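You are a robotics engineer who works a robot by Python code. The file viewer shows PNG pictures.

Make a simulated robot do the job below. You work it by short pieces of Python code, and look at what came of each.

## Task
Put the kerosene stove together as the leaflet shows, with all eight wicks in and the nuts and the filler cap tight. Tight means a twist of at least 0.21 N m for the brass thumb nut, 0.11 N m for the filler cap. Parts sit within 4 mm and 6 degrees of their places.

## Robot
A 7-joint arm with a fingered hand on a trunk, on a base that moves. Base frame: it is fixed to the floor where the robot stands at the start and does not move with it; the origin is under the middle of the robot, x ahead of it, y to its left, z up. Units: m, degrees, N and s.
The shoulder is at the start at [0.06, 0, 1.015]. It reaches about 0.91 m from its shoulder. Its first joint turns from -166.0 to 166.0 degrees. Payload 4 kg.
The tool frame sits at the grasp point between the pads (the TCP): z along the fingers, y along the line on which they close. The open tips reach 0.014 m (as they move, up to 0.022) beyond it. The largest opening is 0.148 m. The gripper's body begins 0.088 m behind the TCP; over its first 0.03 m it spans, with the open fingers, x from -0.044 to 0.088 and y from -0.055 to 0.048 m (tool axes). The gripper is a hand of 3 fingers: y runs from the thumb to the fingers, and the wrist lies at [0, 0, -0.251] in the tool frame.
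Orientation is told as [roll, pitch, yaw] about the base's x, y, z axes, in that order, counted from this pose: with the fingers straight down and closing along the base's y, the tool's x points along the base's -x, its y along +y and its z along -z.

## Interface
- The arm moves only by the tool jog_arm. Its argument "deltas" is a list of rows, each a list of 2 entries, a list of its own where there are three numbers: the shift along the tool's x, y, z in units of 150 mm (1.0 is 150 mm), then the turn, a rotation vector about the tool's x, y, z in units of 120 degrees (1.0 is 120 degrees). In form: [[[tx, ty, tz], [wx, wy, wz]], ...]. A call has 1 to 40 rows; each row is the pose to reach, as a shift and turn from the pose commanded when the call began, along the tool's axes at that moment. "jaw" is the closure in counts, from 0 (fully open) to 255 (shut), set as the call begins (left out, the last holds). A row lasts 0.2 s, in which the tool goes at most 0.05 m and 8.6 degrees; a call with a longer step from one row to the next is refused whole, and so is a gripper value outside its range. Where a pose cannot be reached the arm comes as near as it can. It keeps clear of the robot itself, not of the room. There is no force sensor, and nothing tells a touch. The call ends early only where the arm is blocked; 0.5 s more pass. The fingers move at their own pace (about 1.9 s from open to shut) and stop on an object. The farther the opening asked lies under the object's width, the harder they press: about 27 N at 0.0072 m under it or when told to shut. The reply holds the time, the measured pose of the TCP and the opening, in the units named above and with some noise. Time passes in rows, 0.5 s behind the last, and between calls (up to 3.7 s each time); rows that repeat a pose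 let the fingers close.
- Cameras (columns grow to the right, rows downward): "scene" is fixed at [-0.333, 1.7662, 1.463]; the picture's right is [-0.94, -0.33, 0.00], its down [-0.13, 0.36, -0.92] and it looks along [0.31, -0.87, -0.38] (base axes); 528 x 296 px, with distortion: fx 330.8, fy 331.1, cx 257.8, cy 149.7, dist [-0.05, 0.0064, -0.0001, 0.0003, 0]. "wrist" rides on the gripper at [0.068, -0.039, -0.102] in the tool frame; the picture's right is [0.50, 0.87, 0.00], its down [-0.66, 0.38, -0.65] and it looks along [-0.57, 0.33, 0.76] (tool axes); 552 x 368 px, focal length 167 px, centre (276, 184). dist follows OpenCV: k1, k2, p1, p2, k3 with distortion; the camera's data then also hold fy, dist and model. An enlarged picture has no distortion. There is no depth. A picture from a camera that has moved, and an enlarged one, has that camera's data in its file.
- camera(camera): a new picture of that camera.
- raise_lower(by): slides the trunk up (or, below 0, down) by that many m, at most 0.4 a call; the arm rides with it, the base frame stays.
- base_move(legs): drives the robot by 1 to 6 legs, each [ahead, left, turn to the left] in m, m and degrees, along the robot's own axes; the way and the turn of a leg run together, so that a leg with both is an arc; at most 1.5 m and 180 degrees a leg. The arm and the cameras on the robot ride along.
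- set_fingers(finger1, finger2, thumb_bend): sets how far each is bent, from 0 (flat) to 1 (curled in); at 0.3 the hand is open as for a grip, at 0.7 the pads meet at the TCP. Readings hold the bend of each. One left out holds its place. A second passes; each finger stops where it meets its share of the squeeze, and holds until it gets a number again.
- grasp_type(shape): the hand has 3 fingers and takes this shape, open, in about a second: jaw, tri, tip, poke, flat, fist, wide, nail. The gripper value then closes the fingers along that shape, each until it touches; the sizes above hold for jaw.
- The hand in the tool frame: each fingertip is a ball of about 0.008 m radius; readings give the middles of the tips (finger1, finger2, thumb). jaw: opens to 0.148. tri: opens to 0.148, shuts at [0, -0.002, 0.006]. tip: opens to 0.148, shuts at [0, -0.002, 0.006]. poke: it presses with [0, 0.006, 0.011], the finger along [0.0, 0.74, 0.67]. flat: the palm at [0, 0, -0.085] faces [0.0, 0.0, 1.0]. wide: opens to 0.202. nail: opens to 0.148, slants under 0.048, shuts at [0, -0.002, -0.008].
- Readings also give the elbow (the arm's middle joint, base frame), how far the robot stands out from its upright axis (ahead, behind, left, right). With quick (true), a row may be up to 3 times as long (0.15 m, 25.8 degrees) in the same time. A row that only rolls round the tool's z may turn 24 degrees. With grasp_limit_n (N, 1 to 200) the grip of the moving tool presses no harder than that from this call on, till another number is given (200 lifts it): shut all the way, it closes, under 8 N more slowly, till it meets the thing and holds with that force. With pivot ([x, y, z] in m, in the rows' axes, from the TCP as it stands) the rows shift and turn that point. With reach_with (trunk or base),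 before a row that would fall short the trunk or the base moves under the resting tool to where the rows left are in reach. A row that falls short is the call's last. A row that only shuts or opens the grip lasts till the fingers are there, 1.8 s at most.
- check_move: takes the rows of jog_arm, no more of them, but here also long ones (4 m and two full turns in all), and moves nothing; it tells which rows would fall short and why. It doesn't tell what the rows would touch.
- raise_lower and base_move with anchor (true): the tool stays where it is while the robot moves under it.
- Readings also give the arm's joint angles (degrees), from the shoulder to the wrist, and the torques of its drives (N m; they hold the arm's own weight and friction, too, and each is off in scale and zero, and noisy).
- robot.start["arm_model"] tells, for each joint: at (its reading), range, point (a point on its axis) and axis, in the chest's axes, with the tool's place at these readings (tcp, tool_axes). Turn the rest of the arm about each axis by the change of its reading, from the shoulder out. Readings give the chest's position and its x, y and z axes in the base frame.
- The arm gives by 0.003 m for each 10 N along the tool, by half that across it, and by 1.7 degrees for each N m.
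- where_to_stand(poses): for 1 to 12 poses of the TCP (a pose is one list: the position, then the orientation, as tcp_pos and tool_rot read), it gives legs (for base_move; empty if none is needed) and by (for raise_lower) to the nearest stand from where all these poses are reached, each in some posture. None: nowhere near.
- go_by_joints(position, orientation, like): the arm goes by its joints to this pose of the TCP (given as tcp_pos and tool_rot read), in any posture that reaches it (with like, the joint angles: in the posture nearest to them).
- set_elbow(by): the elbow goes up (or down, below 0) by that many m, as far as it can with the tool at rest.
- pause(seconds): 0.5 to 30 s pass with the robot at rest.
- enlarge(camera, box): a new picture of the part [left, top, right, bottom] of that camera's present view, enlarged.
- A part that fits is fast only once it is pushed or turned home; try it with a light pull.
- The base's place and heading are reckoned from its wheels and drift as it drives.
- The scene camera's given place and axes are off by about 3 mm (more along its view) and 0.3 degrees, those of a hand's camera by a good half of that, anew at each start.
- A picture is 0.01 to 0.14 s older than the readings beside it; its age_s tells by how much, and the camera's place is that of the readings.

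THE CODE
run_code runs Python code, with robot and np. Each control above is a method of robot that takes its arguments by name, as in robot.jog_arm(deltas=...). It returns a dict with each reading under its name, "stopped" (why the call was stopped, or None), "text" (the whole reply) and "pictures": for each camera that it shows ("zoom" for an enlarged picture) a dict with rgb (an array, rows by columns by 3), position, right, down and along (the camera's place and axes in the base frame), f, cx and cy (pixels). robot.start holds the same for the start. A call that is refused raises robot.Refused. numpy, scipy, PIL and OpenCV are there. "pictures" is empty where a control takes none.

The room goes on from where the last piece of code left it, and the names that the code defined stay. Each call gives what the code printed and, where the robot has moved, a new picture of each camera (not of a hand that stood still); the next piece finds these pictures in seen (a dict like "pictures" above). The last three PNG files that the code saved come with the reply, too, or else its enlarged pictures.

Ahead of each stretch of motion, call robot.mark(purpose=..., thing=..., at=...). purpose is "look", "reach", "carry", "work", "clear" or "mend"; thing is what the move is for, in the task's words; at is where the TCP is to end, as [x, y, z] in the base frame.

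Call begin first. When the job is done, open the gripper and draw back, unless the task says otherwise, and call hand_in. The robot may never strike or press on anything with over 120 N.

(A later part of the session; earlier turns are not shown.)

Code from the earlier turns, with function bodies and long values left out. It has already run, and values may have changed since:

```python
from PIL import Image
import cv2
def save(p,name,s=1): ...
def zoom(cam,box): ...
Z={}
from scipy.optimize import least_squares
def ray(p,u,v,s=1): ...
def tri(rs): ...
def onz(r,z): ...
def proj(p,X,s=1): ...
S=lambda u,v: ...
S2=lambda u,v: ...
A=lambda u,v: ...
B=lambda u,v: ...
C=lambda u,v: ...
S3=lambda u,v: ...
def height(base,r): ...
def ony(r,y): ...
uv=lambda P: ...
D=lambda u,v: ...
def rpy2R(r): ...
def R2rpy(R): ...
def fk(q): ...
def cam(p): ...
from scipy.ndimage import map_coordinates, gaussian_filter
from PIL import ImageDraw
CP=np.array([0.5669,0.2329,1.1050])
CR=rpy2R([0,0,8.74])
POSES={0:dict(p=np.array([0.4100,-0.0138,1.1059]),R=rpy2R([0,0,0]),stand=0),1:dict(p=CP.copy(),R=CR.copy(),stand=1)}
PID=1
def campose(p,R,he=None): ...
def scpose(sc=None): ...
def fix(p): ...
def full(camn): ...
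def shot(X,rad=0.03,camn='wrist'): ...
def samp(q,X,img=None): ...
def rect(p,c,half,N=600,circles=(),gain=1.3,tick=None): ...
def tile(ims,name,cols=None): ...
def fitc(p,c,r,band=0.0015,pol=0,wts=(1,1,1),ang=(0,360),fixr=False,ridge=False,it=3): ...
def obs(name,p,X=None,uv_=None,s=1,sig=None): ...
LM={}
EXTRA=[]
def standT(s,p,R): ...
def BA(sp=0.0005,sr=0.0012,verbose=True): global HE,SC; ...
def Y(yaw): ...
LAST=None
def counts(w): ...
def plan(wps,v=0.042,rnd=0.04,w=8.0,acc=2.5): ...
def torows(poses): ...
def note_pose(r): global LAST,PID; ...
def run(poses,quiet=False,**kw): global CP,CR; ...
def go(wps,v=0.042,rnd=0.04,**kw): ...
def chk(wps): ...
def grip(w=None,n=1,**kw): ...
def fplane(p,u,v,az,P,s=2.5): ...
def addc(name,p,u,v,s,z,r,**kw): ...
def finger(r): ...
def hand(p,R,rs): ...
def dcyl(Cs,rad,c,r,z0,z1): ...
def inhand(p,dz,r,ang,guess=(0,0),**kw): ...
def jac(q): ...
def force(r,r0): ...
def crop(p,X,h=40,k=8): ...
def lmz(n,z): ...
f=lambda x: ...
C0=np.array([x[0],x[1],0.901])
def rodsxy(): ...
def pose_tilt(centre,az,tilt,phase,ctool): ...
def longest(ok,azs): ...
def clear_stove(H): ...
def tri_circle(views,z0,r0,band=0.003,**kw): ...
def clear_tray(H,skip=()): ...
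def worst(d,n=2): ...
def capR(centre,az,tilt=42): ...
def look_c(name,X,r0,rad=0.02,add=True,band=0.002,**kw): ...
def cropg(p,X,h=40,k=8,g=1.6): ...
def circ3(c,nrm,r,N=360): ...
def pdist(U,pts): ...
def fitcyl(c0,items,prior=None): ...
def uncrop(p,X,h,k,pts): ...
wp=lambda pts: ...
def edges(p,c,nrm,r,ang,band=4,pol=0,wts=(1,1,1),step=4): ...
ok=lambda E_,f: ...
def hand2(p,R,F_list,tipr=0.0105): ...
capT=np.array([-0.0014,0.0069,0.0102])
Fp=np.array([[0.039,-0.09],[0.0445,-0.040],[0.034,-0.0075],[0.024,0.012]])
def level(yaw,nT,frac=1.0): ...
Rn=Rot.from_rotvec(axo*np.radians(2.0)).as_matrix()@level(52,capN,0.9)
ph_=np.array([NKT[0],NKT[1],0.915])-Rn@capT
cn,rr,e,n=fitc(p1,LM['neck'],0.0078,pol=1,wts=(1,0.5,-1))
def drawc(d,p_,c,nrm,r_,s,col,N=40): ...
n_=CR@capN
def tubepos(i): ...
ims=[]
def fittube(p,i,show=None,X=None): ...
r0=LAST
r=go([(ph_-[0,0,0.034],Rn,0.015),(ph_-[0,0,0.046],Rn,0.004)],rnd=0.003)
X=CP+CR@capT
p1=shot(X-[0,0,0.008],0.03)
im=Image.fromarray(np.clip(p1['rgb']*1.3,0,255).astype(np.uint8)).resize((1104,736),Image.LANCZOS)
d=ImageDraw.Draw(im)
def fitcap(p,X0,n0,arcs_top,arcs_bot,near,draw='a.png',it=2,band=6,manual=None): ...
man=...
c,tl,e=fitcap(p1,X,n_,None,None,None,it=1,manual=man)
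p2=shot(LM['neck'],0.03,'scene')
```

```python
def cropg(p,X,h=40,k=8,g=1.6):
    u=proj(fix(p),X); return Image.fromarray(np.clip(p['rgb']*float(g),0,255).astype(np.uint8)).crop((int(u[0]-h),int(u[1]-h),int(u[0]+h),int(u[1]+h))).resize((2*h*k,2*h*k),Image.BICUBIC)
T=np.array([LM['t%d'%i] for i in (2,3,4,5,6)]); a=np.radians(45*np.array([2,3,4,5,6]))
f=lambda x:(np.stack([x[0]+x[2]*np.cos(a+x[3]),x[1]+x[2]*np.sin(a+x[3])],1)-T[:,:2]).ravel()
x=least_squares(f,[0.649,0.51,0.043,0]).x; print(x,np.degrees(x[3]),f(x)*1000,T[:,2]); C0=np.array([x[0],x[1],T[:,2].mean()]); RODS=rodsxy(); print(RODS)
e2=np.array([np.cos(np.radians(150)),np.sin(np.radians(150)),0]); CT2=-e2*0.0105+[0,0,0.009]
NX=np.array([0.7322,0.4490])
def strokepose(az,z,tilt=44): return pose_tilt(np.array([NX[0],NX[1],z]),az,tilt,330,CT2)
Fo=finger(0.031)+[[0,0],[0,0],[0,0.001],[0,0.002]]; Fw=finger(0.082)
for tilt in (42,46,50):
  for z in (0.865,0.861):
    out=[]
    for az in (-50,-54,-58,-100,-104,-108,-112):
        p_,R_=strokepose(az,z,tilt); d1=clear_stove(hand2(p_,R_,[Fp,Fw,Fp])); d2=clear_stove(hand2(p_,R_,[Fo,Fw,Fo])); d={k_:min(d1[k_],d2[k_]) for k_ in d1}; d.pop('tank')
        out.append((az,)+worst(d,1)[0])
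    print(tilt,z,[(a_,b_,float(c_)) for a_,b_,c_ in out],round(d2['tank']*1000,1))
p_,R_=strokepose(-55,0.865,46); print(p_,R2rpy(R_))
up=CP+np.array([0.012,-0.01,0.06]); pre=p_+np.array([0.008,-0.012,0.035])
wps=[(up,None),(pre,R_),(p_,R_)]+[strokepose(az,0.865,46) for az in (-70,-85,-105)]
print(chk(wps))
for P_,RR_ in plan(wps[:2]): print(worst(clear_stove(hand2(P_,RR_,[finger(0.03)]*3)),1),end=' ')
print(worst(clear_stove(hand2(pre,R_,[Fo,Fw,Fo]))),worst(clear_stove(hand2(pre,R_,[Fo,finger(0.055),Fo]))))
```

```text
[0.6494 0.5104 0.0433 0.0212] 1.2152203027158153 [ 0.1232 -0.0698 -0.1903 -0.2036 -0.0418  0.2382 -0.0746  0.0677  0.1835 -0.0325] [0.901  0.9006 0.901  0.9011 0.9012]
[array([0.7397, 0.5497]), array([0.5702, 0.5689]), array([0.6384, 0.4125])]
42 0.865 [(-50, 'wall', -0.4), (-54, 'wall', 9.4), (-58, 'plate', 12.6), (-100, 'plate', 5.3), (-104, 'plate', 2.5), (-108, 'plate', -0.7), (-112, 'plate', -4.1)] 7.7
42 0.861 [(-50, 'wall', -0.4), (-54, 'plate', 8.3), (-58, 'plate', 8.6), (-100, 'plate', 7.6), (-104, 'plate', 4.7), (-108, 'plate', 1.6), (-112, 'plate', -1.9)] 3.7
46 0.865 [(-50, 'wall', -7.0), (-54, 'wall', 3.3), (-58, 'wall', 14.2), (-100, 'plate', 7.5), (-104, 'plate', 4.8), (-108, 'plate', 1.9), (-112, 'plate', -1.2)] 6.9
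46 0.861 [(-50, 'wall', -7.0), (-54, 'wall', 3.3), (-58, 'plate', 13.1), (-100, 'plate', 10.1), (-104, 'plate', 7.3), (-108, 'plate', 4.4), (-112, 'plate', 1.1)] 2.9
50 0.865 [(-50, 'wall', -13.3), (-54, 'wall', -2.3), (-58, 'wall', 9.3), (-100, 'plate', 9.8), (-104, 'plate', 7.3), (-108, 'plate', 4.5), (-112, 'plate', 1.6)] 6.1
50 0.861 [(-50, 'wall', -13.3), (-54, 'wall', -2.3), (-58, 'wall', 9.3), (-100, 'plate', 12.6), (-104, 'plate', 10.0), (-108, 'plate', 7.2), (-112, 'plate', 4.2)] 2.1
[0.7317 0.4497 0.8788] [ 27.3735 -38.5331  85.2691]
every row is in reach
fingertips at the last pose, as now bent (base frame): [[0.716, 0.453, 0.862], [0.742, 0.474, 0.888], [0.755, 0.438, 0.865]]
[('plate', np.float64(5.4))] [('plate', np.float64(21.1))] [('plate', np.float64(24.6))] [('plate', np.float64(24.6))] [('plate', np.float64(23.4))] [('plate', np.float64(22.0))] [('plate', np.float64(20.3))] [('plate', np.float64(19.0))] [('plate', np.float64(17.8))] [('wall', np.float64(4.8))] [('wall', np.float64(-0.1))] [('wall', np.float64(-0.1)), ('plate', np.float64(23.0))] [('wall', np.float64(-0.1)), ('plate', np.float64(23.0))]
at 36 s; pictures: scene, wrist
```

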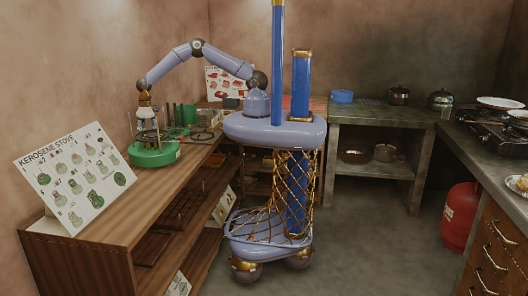

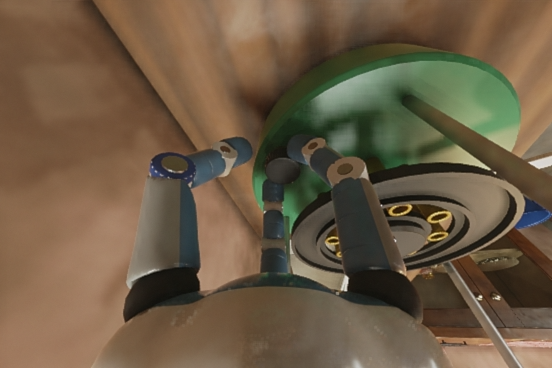

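```python
TILT=44
p_,R_=strokepose(-56,0.865,TILT); up=CP+np.array([0.006,-0.008,0.05]); pre=p_+np.array([0.0,-0.012,0.03])
wps=[(up,None,0.02),(pre,R_)]
print(min(min(clear_stove(hand2(P_,RR_,[finger(0.031)]*3)).values()) for P_,RR_ in plan(wps)),worst(clear_stove(hand2(pre,R_,[Fo,finger(0.055),Fo]))),worst(clear_stove(hand2(pre,R_,[Fo,Fw,Fo]))))
robot.mark(purpose='reach',thing='filler cap',at=list(map(float,p_)))
r=grip(0.045); print(r['bend'],r['fingertips'])
r=go(wps)
r=robot.set_fingers(finger2=0.3); note_pose(r); print(r['bend'],r['fingertips'])
XC=np.array([NX[0],NX[1],0.8705])
p1=shot(XC-[0,0,0.006],0.025); Z['cap4']=p1
def showcap(p1,XC,name,g=1.8):
    im=Image.fromarray(np.clip(p1['rgb']*g,0,255).astype(np.uint8)).resize((1104,736),Image.LANCZOS); d=ImageDraw.Draw(im)
    drawc(d,p1,XC-[0,0,0.0006],[0,0,1],0.0148,2,'cyan'); drawc(d,p1,XC-[0,0,0.0135],[0,0,1],0.015,2,'yellow'); drawc(d,p1,[XC[0],XC[1],0.847],[0,0,1],0.0105,2,'red'); im.save(name)
showcap(p1,XC,'a.png')
save(shot(CP+[0.05,-0.05,0.1],0.15,'scene'),'b.png',2)
```

```text
0.0025652145544810805 [('wall', np.float64(13.3)), ('plate', np.float64(18.0))] [('wall', np.float64(13.3)), ('plate', np.float64(18.0))]
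pid 16 rows 1 t 37.9 CP [0.7365 0.4428 0.8791] err [1.1 0.3 1.3] [ 0.1  0.1 -0.1] w 0.0443 q [2.2, 56.3, 30.6, 78.3, -30.7, 49.6, -97.9] tq [0.14, -13.05, 3.79, -6.8, 0.13, 0.06, 0.12] trunk 0.02
[0.58, 0.57, 0.58] [[0.0274, 0.0153, 0.0061], [-0.0269, 0.0163, 0.0063], [0.0005, -0.0309, 0.0058]]
pid 17 rows 12 t 40.7 CP [0.7315 0.4381 0.9088] err [ 0.8 -0.9  0.2] [0.2 0.  0.2] w 0.0442 q [22.0, 80.0, 59.0, 54.4, -17.2, 77.2, -163.1] tq [0.41, -13.67, 6.26, -4.04, 0.67, 0.16, 0.0] trunk 0.02
[0.58, 0.38, 0.58] [[0.0274, 0.0153, 0.0061], [-0.0578, 0.0337, 0.0082], [0.0005, -0.0309, 0.0058]]
at 42 s; pictures: scene, wrist, a.png, b.png
```

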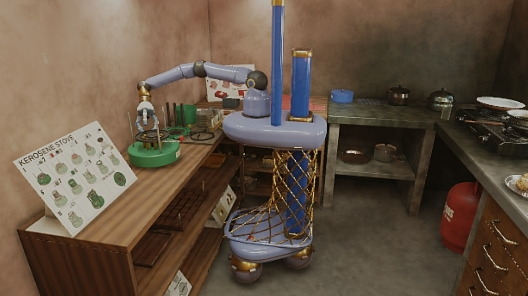

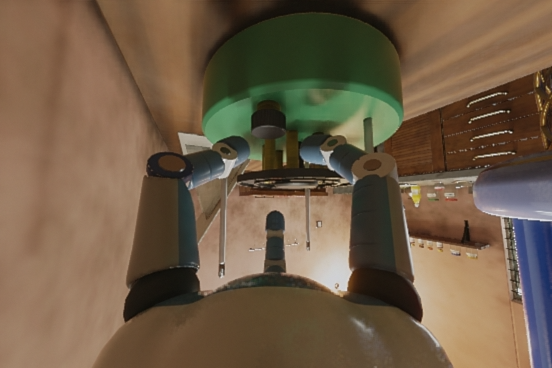

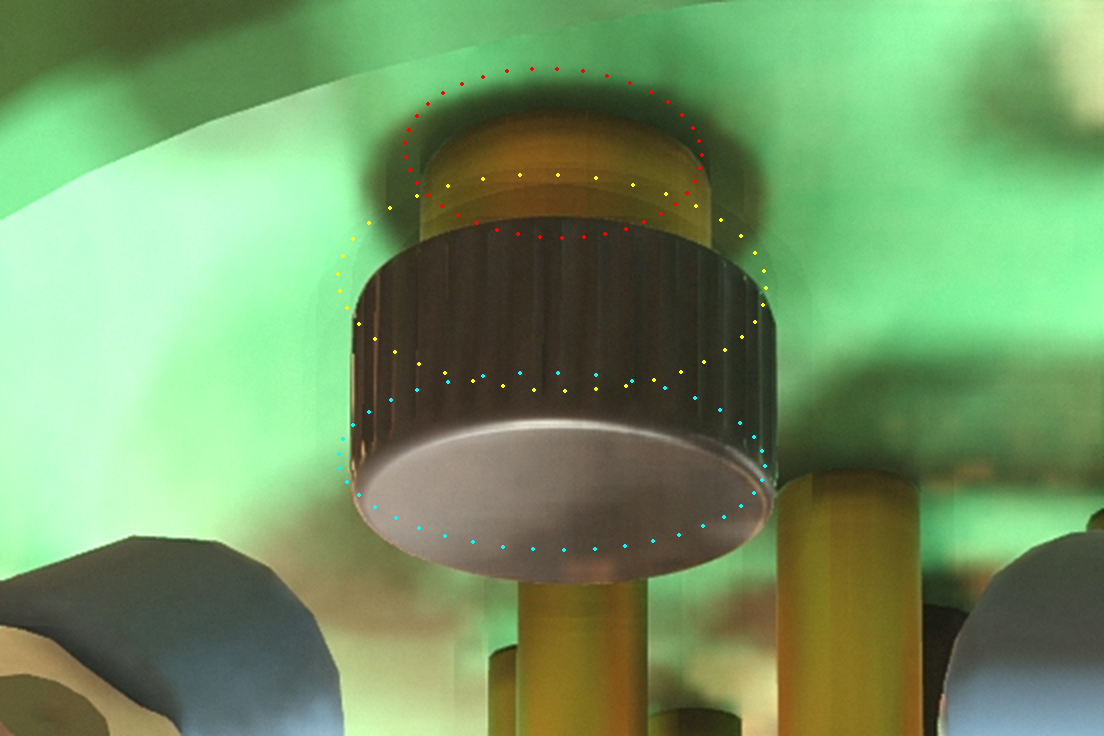

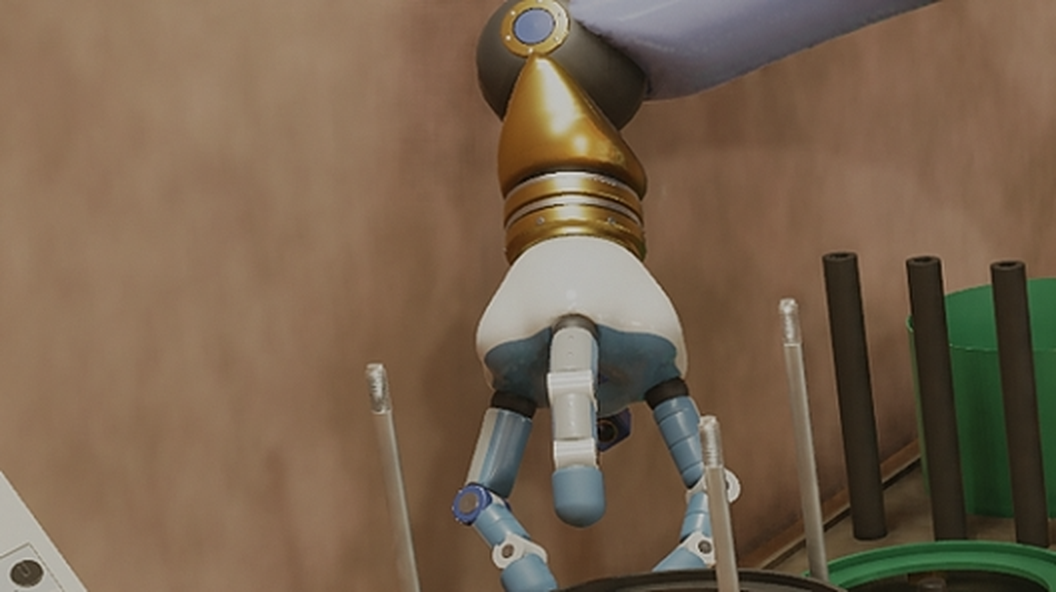

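```python
def fitlevel(p,c,items):
    """level circles sharing an axis; solves the centre's place in the picture (x,y at fixed z)"""
    f=lambda x:np.concatenate([pdist(proj(fix(p),circ3(np.array([x[0],x[1],c[2]-dz]),np.array([0,0,1.]),r_)),np.array(pts,float)) for pts,r_,dz in items])
    s=least_squares(f,c[:2],x_scale=0.001,loss='soft_l1'); return np.array([*s.x,c[2]]),np.round(s.fun,1)
man=[[(352,490),(365,525),(420,563),(480,578),(580,584),(690,566),(750,535),(777,492)],[(555,216),(470,225),(400,251),(365,285),(650,227),(730,258),(765,290)],[(555,421),(480,428),(420,446),(640,428),(710,451)]]
c,tl,e=fitcap(p1,XC+[0,0,0.003],[0,0,1],None,None,None,it=1,manual=man,draw='a.png'); print(c,tl,e)
obs('cap0',p1,c,sig=0.0005)
pp_=[o for o in [Z['cap3']]][0]
# neck base in the view from above and in the side view
b1,res=fitlevel(pp_,np.array([0.732,0.449,0.847]),[(np.array([(560,44),(510,55),(470,85),(452,130),(620,62),(655,95)])/2,0.0102,0)]); print(b1,res)
b2,res=fitlevel(p1,np.array([0.732,0.449,0.849]),[(np.array([(560,110),(500,117),(450,140),(422,180),(630,118),(685,148),(709,185)])/2,0.0102,0)]); print(b2,res)
obs('nbase',pp_,b1,sig=0.0012); obs('nbase',p1,b2,sig=0.0012)
EXTRA[:]=[lambda L,he:(L['cap0'][:2]-L['neck'][:2])/0.0002, lambda L,he:(L['nbase'][:2]-L['neck'][:2])/0.0002]
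LM['cap0']=c.copy()
ims=[]
for nm,Xr in (('rod1',[*RODS[0],1.024]),('rod2',[*RODS[1],1.024])):
    pr=shot(Xr,0.01); u=proj(fix(pr),Xr); Z[nm+'_17']=pr; im=cropg(pr,Xr,50,5,1.0); ims.append(im)
tile(ims,'b.png')
sd=BA(); print(LM['cap0'],LM['neck'],LM['nbase'],LM['t4'],LM['cap'])
```

```text
[0.7311 0.4492 0.8729] [-0.8528 -0.8272] 1.341268056728408
[0.7324 0.4487 0.847 ] [-0.1  0.   0.7 -0.4 -0.5  0.4]
[0.7309 0.4494 0.849 ] [-0.3 -0.1 -0.2  0.5  0.6 -0.2  0.2]
HE mm [-0.0184 -0.1448 -1.6365] +- [0.6698 0.6628 1.2664] deg [-0.0586  0.0868 -0.0058] 
SC [ 1.2141 -1.2005 -0.1608] [ 0.245   0.0302 -0.2606] stands {0: array([-2.3035, -0.3648, -2.1509]), 1: array([0., 0., 0.])}
rms 0.5081047604762842 worst [('neck', 1, np.float64(1.4)), ('knob', 0, np.float64(1.3)), ('rod3', 's', np.float64(1.2)), ('t4', 1, np.float64(1.1)), ('pin', 1, np.float64(1.1))]
[0.732  0.4482 0.8733] [0.732  0.4482 0.8637] [0.7321 0.4482 0.8496] [0.6061 0.5085 0.9032] [0.6056 0.0649 0.8004]
at 42 s; pictures: a.png, b.png
```

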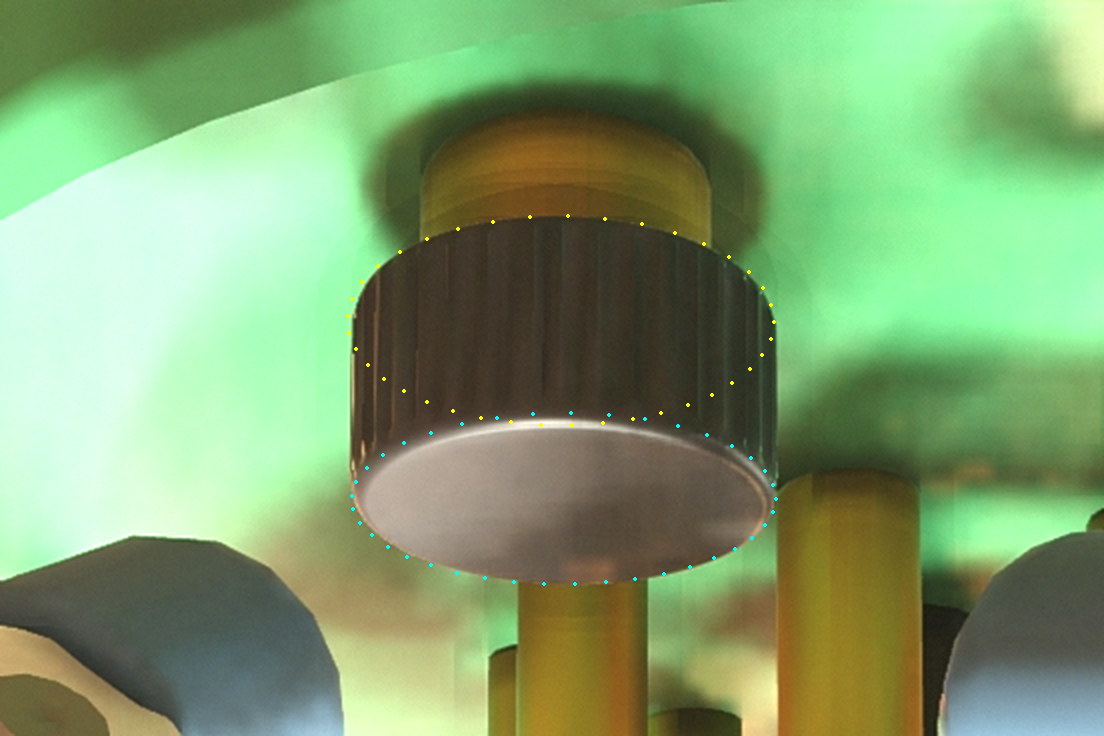

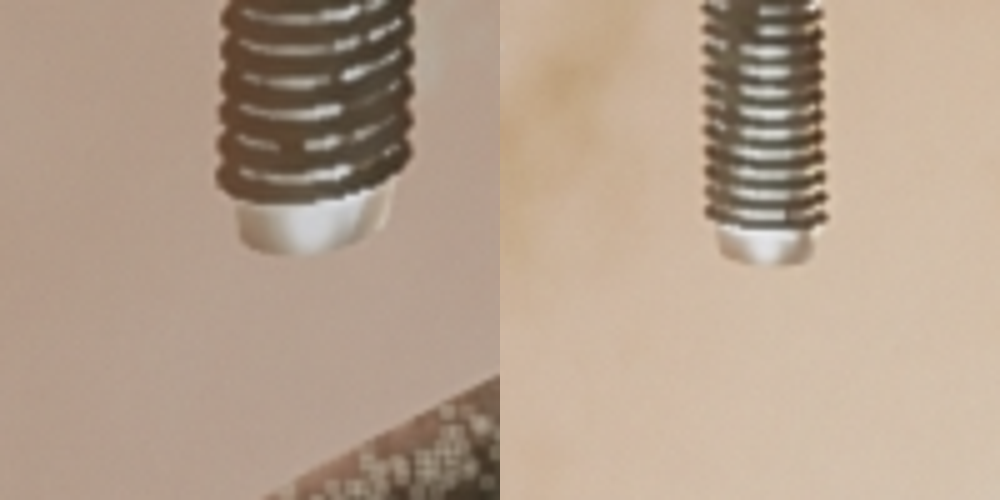

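```python
# note: crops were centred with the earlier calibration
for nm,uvp,sc_ in (('rod1',(312,238),(349,121)),('rod2',(265,256),(627,165))):
    pr=Z[nm+'_17']; obs(nm,pr,uv_=np.array(uvp)/5+np.array([276,184])-50,sig=0.002); obs(nm,Z['c3'],uv_=sc_,s=2.5,sig=0.0005)
sd=BA(); print([LM[n] for n in ('rod1','rod2','rod3')])
NX=LM['neck'][:2].copy()
def arc(az0,az1,z0,z1,tilt=TILT,step=6.5):
    n=int(np.ceil(abs(az1-az0)/step))+1; k=np.arange(n)+0.5; sp=np.minimum(1,np.minimum(k,n-k)/1.2); t=np.cumsum(sp)/sp.sum()
    return [strokepose(az0+(az1-az0)*s,z0+(z1-z0)*s,tilt) for s in t]
p_,R_=strokepose(-56,0.867,TILT)
r=go([(p_,R_,0.012)]); print(r['bend'],r['fingertips']); r0=r
pa=shot([*NX,0.862],0.03)
r=robot.set_fingers(finger1=0.68,thumb_bend=0.68); note_pose(r); print(r['bend'],r['fingertips'],r['tcp_pos']-CP,r['joint torques'],force(r,r0))
pb=shot([*NX,0.862],0.03)
def G(p,g=1.6,s=1.5): return Image.fromarray(np.clip(p['rgb']*float(g),0,255).astype(np.uint8)).resize((int(552*s),int(368*s)),Image.LANCZOS)
tile([G(pa),G(pb)],'a.png')
```

```text
HE mm [-0.0108 -0.1479 -1.6146] +- [0.6674 0.6476 1.2522] deg [-0.0568  0.0887 -0.0054] 
SC [ 1.1583 -1.3671  0.2195] [ 0.2556  0.0345 -0.2577] stands {0: array([-2.2887, -0.3583, -2.1618]), 1: array([0., 0., 0.])}
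rms 0.49664561456025214 worst [('neck', 1, np.float64(1.4)), ('knob', 0, np.float64(1.3)), ('t4', 1, np.float64(1.1)), ('rod3', 's', np.float64(1.1)), ('pin', 1, np.float64(1.1))]
[array([0.7384, 0.5486, 1.0253]), array([0.5631, 0.5744, 1.0284]), array([0.6381, 0.4119, 1.0256])]
pid 19 rows 5 t 43.4 CP [0.7313 0.4493 0.8808] err [0.8 0.1 0.3] [-0.1  0.   0.1] w 0.0384 q [20.0, 83.0, 58.0, 52.1, -17.7, 75.8, -164.1] tq [0.34, -14.21, 6.11, -3.76, 0.64, 0.19, 0.11] trunk 0.02
[0.58, 0.3, 0.58] [[0.0274, 0.0153, 0.0061], [-0.0711, 0.0412, 0.0059], [0.0005, -0.0309, 0.0058]]
[0.59, 0.3, 0.67] [[0.0211, 0.0147, 0.0097], [-0.0711, 0.0412, 0.0059], [-0.0006, -0.0182, 0.0077]] [ 0.0048 -0.0008  0.0017] [-3.23, -12.77, 6.34, -0.11, 1.21, 1.74, 0.09] [ 8.0428 -2.3577  1.0051]
at 45 s; pictures: scene, wrist, a.png
```

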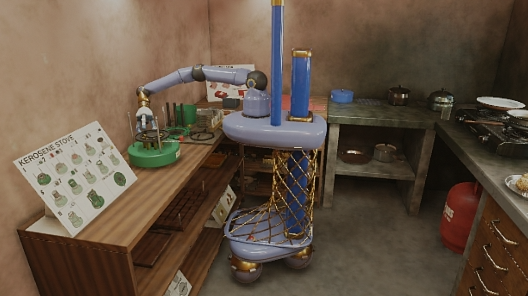

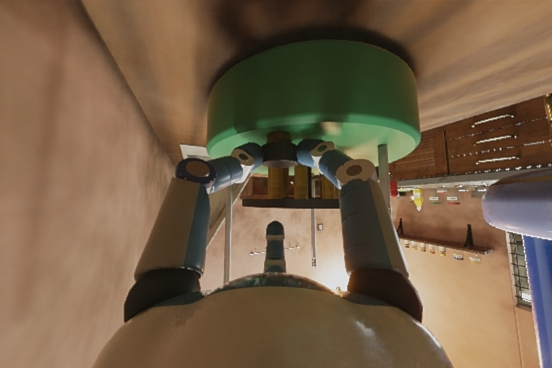

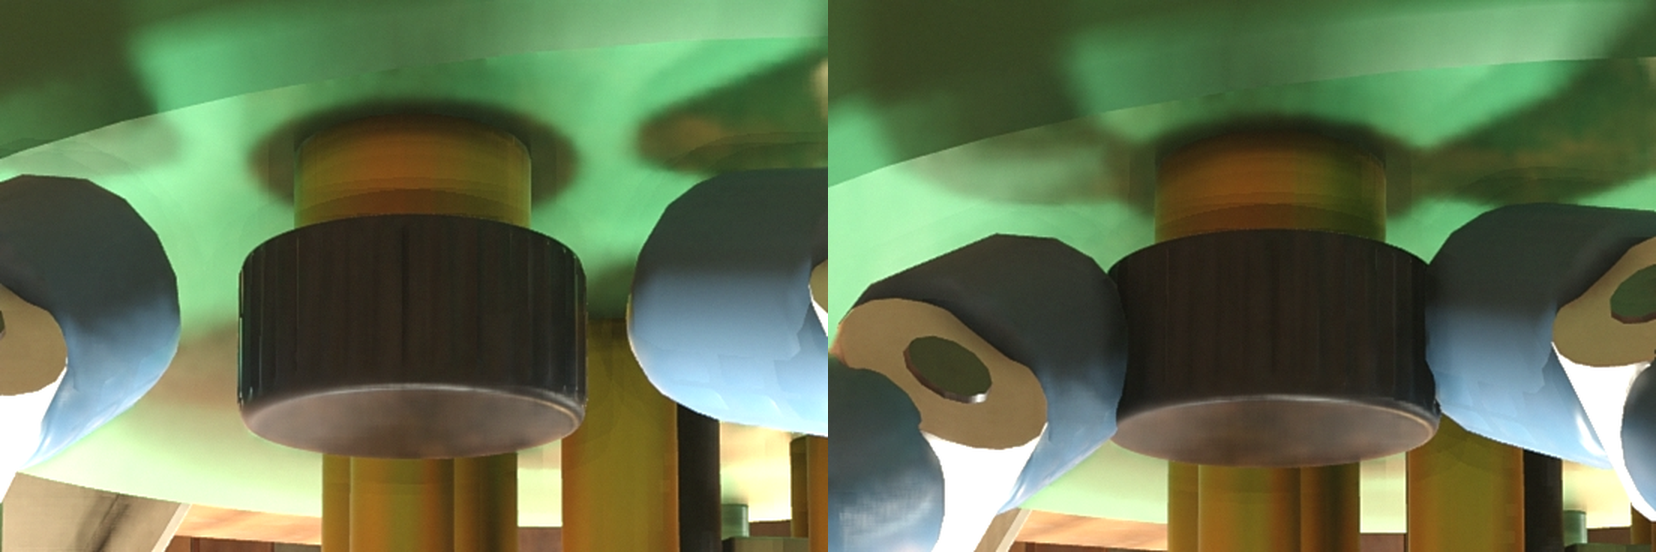

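```python
robot.mark(purpose='work',thing='filler cap',at=list(map(float,strokepose(-103,0.866)[0])))
r=robot.set_fingers(thumb_bend=0.62); note_pose(r); print(r['bend'],r['fingertips'],r['tcp_pos']-CP,r['joint torques'],force(r,r0))
pb=shot([*NX,0.862],0.03)
tile([G(pa),G(pb)],'a.png')
```

```text
[0.59, 0.3, 0.61] [[0.0211, 0.0147, 0.0097], [-0.0711, 0.0412, 0.0059], [-0.0003, -0.0279, 0.0082]] [-0.0001  0.0004  0.0016] [-0.19, -14.09, 5.9, -4.16, 0.64, 0.16, 0.0] [ 0.0733 -0.4568  0.4981]
at 46 s; pictures: scene, wrist, a.png
```

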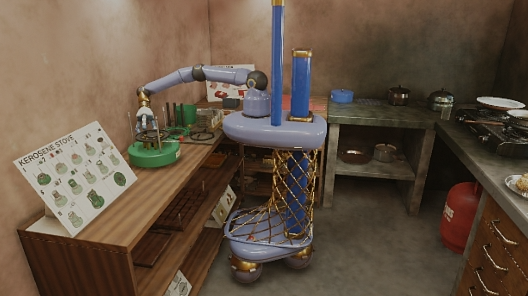

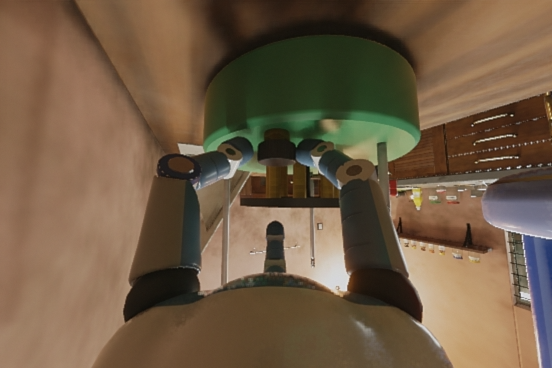

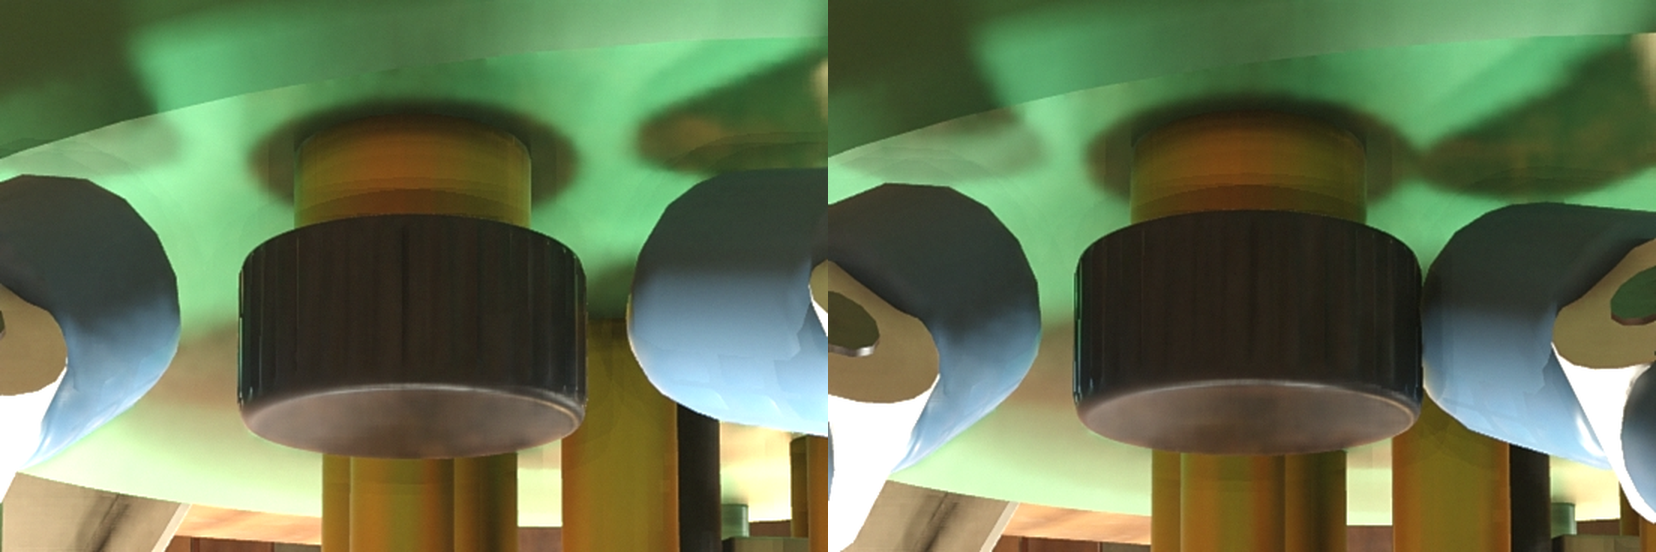

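```python
r=robot.set_fingers(finger1=0.68,thumb_bend=0.652); note_pose(r); print(r['bend'],r['fingertips'],r['tcp_pos']-CP,r['joint torques'],force(r,r0))
pb=shot([*NX,0.862],0.03)
tile([G(pa),G(pb)],'a.png')
```

```text
[0.59, 0.3, 0.65] [[0.0211, 0.0147, 0.0097], [-0.0711, 0.0412, 0.0059], [0.0004, -0.0183, 0.0071]] [ 0.0025 -0.0001 -0.0003] [-2.09, -13.67, 6.86, -1.4, 1.32, 1.52, -0.01] [ 6.157  -1.2644 -1.27  ]
at 47 s; pictures: scene, wrist, a.png
```

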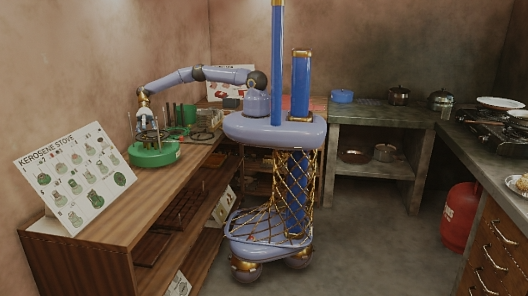

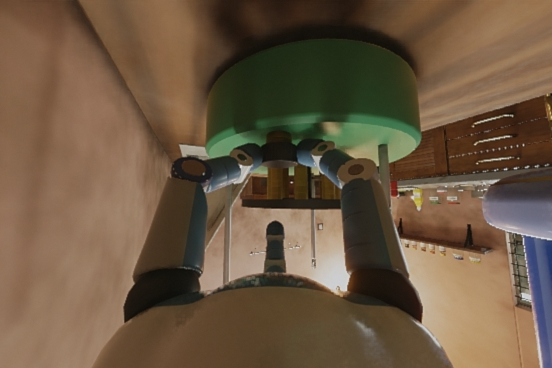

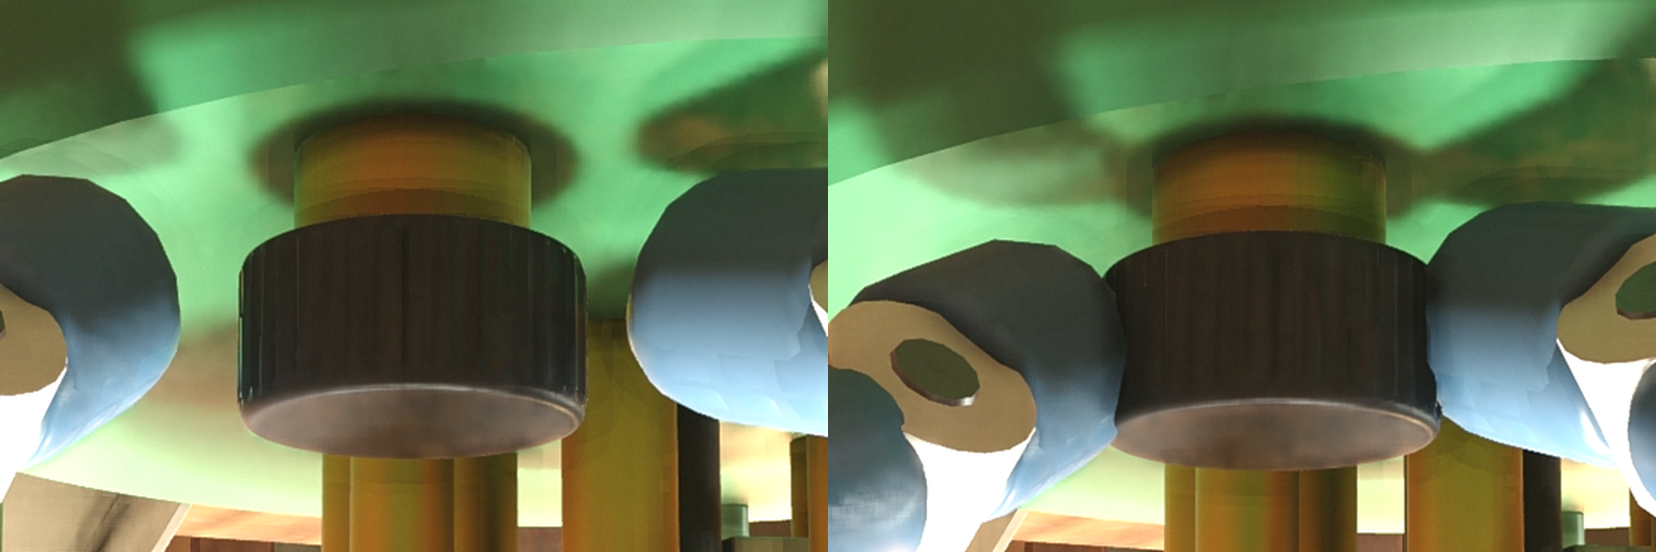

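```python
CT2=np.array([0.0108,-0.0018,0.0084])
r=run([strokepose(-56,0.867)]+arc(-56,-102,0.867,0.8665)); print(r['bend'],r['fingertips'],r['joint torques'])
pc_=shot([*NX,0.862],0.03)
tile([G(pb),G(pc_)],'a.png')
save(shot(LM['neck']+[0,-0.05,0.1],0.12,'scene'),'b.png',2)
```

```text
pid 23 rows 10 t 49.4 CP [0.7361 0.4489 0.8797] err [ 1.4 -1.9  0. ] [-0.   0.2 -0.1] w 0.0257 q [34.6, 67.1, 52.1, 96.3, -9.9, 19.7, -131.8] tq [-3.6, -11.71, 9.45, -2.51, 0.75, -0.07, 0.09] trunk 0.02
[0.57, 0.3, 0.65] [[0.0239, 0.0175, 0.0103], [-0.0711, 0.0412, 0.0059], [0.0, -0.0153, 0.005]] [-3.6, -11.71, 9.45, -2.51, 0.75, -0.07, 0.09]
at 49 s; pictures: scene, wrist, a.png, b.png
```

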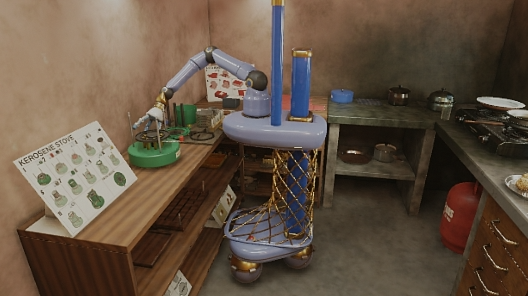

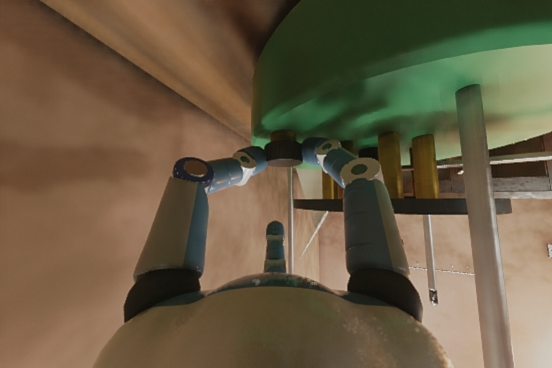

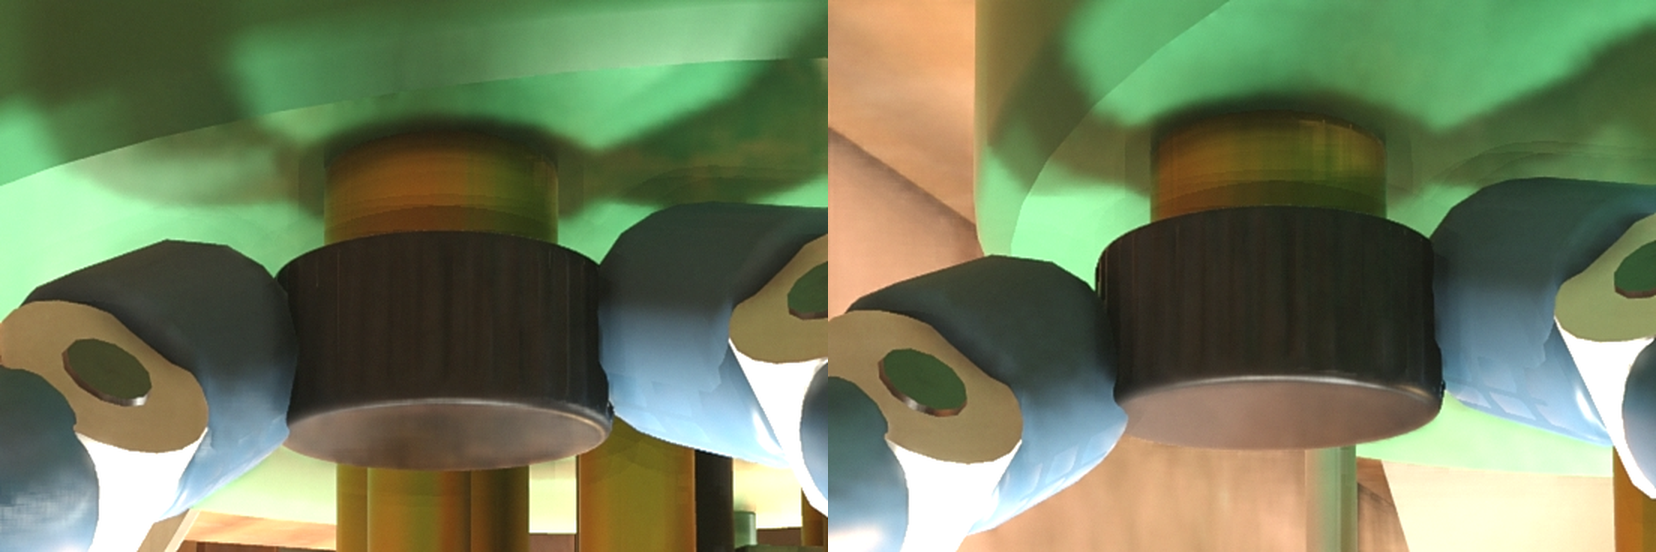

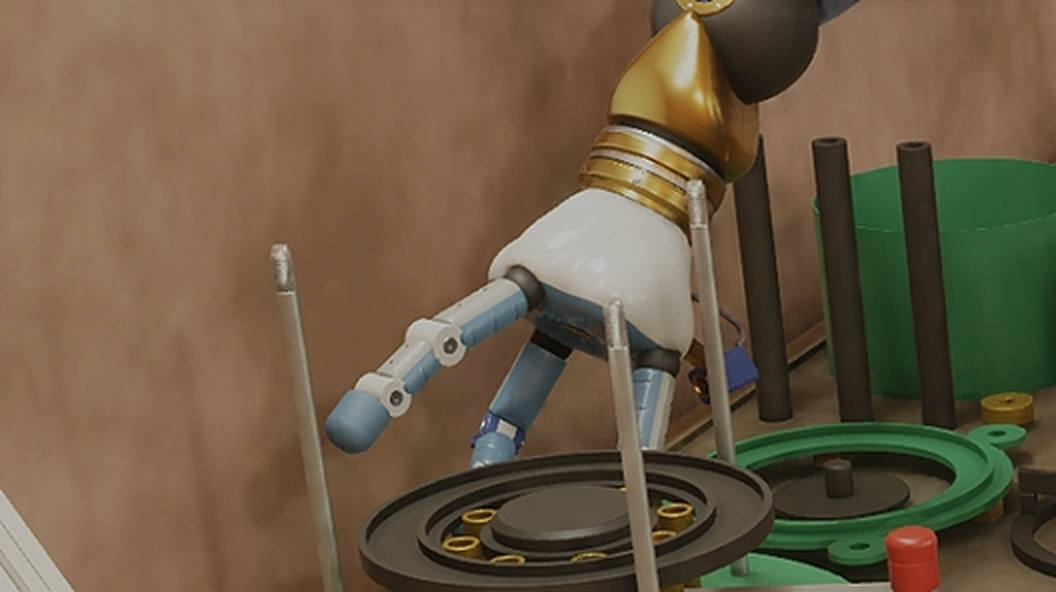

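```python
BOXS=[110,120,198,170]
def reg(a,b,box):
    x0,y0,x1,y1=box; A_=cv2.cvtColor(a['rgb'],cv2.COLOR_RGB2GRAY).astype(np.float32); B_=cv2.cvtColor(b['rgb'],cv2.COLOR_RGB2GRAY).astype(np.float32)
    M=np.float32([[1,0,x0],[0,1,y0]]); cc,M=cv2.findTransformECC(A_[y0:y1,x0:x1].copy(),B_,M,cv2.MOTION_TRANSLATION,(3,100,1e-6),None,3)
    return np.round([M[0,2]-x0,M[1,2]-y0],2),round(cc,3)
def stove_moved():
    b=zoom('scene',BOXS); a=Z['b2']
    return dict(left=reg(a,b,(100,130,160,215)),rod2=reg(a,b,(280,120,330,205)),label=reg(a,b,(385,170,430,230)),tubes=reg(a,b,(195,128,290,180)))
print(stove_moved())
def capgap(p,guess):
    """height of the cap's lower edge over the tank, from one side view"""
    q=fix(p); d=q['position'][:2]-NX; a0=np.degrees(np.arctan2(d[1],d[0])); up=np.array([0,0,1.])
    c=np.array([*NX,guess]); best=None
    for dz in np.arange(-0.003,0.0031,0.0005):
        E_=edges(p,c+[0,0,dz],up,0.015,(a0-30,a0+31),band=4,pol=0,step=3,wts=(1,1,0))
        if len(E_)>15:
            s=np.abs(np.median(pdist(proj(q,circ3(c+[0,0,dz],up,0.015)),E_)))+np.std(pdist(proj(q,circ3(c+[0,0,dz],up,0.015)),E_))*3
    return None
def column(p,z0=0.845,z1=0.875):
    q=fix(p); d=q['position'][:2]-NX; a0=np.arctan2(d[1],d[0]); zs=np.arange(z0,z1,0.00005); out=[]
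    for rr in (0.0102,0.015):
        a=a0+np.radians(np.linspace(-25,25,21)); X=np.stack([NX[0]+rr*np.cos(a)[None]+0*zs[:,None],NX[1]+rr*np.sin(a)[None]+0*zs[:,None],zs[:,None]+0*a[None]],-1)
        out.append(samp(q,X).mean(1))
    gb=np.gradient(gaussian_filter(out[0][:,0]-0.8*out[0][:,1],3)); m=(zs>0.846)&(zs<0.853); zb=zs[m][gb[m].argmax()]
    g2=np.gradient(gaussian_filter(out[1][:,0]+out[1][:,1]-1.5*out[1][:,2],3)); m=(zs>zb+0.001)&(zs<0.864); zc=zs[m][g2[m].argmin()]
    g3=np.gradient(gaussian_filter(out[1].sum(1),3)); m=(zs>zc+0.011)&(zs<zc+0.015); zt_=zs[m][g3[m].argmax()]
    return np.round(np.array([zb,zc,zt_,zc-zb])*1000,2)
for p_ in (Z['cap4'],pa,pb,pc_): print(p_['pid'],column(p_))
print(worst(clear_stove(hand2(CP,CR,[Fp+[[0,0],[0.002,0],[0.004,0],[0.005,0]],Fw,Fp])),3))
```

```text
{'left': (array([0.54, 0.01], dtype=float32), 0.98), 'rod2': (array([-0.07,  0.08], dtype=float32), 0.989), 'label': (array([0.28, 0.31], dtype=float32), 0.995), 'tubes': (array([ 0.26, -0.15], dtype=float32), 0.973)}
18 [849.5  859.65 873.1   10.15]
19 [849.75 859.8  873.15  10.05]
22 [852.9  861.1  874.15   8.2 ]
23 [848.2  859.05 872.2   10.85]
[('plate', np.float64(6.8)), ('tank', np.float64(11.8)), ('rods', np.float64(25.6))]
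at 49 s; pictures: 140_zoom.png
```

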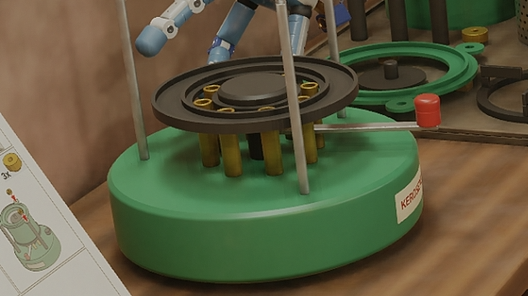

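```python
CT2=np.array([0.0098,-0.004,0.0088])
r=robot.set_fingers(finger1=0.54,thumb_bend=0.58); note_pose(r); print(r['bend'],r['fingertips'],r['joint torques'])
pd_=shot([*NX,0.862],0.03); print(column(pd_)); rend0=r
r=run(arc(-102,-55,0.867,0.867,step=8),grasp_limit_n=8); print(r['bend'],r['fingertips']); r0=r
pe_=shot([*NX,0.862],0.03); print(column(pe_))
tile([G(pa,3),G(pe_,3)],'a.png')
```

```text
[0.53, 0.3, 0.57] [[0.0342, 0.02, 0.0072], [-0.0711, 0.0412, 0.0059], [-0.0001, -0.032, 0.0063]] [-0.12, -11.47, 6.59, -3.87, 0.33, -0.05, 0.07]
[847.3  858.6  872.05  11.3 ]
pid 25 rows 7 t 52.4 CP [0.7324 0.4502 0.8806] err [-0.1  0.4  1.4] [ 0.2  0.1 -0.1] w 0.0454 q [19.3, 83.9, 59.2, 50.2, -18.9, 77.4, -164.3] tq [-0.05, -14.34, 5.75, -3.64, 0.59, 0.18, 0.08] trunk 0.02
[0.54, 0.3, 0.57] [[0.0323, 0.0187, 0.006], [-0.0711, 0.0412, 0.0059], [-0.0001, -0.032, 0.0063]]
[850.5  858.5  871.85   8.  ]
at 52 s; pictures: scene, wrist, a.png
```

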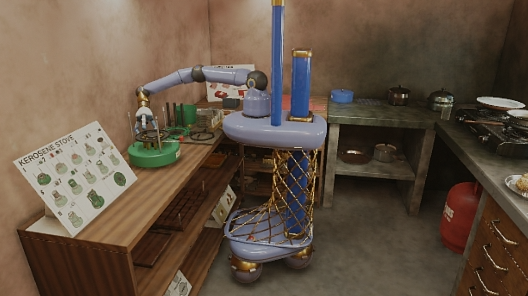

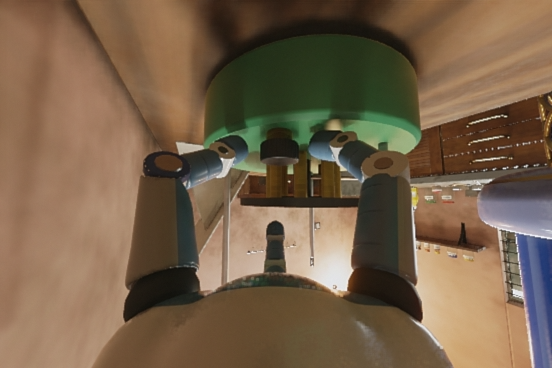

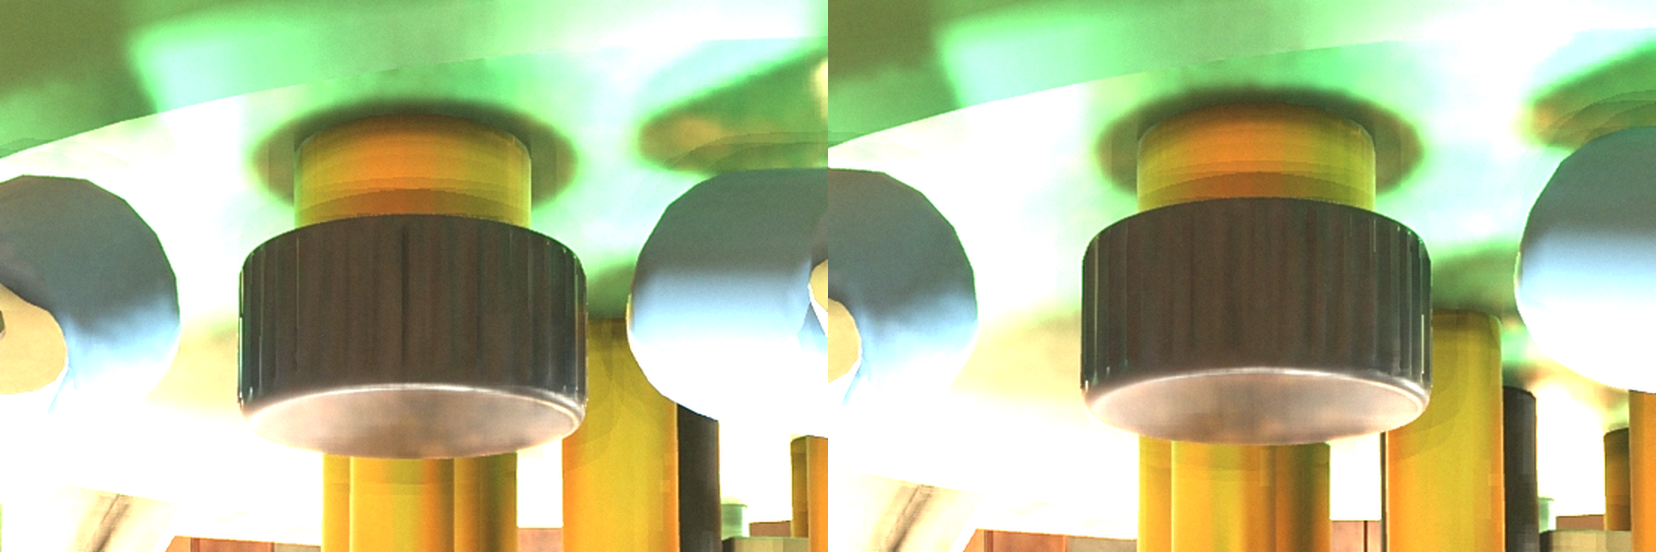

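```python
def column(p,zmax=0.864):
    q=fix(p); d=q['position'][:2]-NX; a0=np.arctan2(d[1],d[0]); zs=np.arange(0.845,0.876,0.00005)
    a=a0+np.radians(np.linspace(-25,25,21)); rr=0.015; X=np.stack([NX[0]+rr*np.cos(a)[None]+0*zs[:,None],NX[1]+rr*np.sin(a)[None]+0*zs[:,None],zs[:,None]+0*a[None]],-1); o=samp(q,X).mean(1)
    g3=np.gradient(gaussian_filter(o.sum(1),3)); m=(zs>0.862)&(zs<0.8745); return round(float(zs[m][g3[m].argmax()]),5)
TOPS=[column(pe_)]; print(TOPS); PICS=[pe_]
def stroke(zc,a0=-55,a1=-103,limit=None):
    r=robot.set_fingers(finger1=0.68,thumb_bend=0.652); note_pose(r); b1=r['bend']; t1=r['joint torques']
    r=run(arc(a0,a1,zc,zc-0.0005),quiet=True); e=np.round((r['tcp_pos']-CP)*1000,1); f_=force(r,rend0); b2=r['bend']; t2=r['joint torques']
    r=robot.set_fingers(finger1=0.55,thumb_bend=0.585); note_pose(r)
    r=run(arc(a1,a0,zc-0.0005,max(zc-0.0005,0.8635),step=8),quiet=True)
    p_=shot([*NX,0.862],0.03); PICS.append(p_); TOPS.append(column(p_)); print(b1,b2,'err',e,'F',np.round(f_,1),'j7',t1[6],t2[6],'top',TOPS[-1],'open',r['fingertips'][0],r['fingertips'][2])
for i in range(3): stroke(max(TOPS[-1]-0.0055,0.8635))
tile([G(PICS[-4],2.5),G(PICS[-1],2.5)],'a.png'); print(stove_moved())
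```

```text
[0.87185]
[0.57, 0.3, 0.65] [0.57, 0.3, 0.65] err [ 2.2 -1.6  0. ] F [ 2.5 -4.5  1.5] j7 0.01 0.08 top 0.87195 open [0.0312, 0.0181, 0.0061] [0.0005, -0.0302, 0.0065]
[0.58, 0.3, 0.65] [0.57, 0.3, 0.64] err [ 3.  -0.9 -0.2] F [ 3.1 -1.3 -2. ] j7 0.05 0.08 top 0.87165 open [0.0311, 0.018, 0.0058] [-0.0006, -0.0302, 0.0064]
[0.57, 0.3, 0.65] [0.57, 0.3, 0.65] err [ 2.4 -1.5 -0.1] F [ 2.8 -4.8  0.8] j7 0.06 0.11 top 0.87135 open [0.0307, 0.0179, 0.0054] [0.0002, -0.0302, 0.0056]
{'left': (array([0.57, 0.03], dtype=float32), 0.996), 'rod2': (array([-0.07,  0.12], dtype=float32), 0.99), 'label': (array([0.3, 0.3], dtype=float32), 0.995), 'tubes': (array([ 0.29, -0.17], dtype=float32), 0.979)}
at 72 s; pictures: scene, wrist, a.png
```

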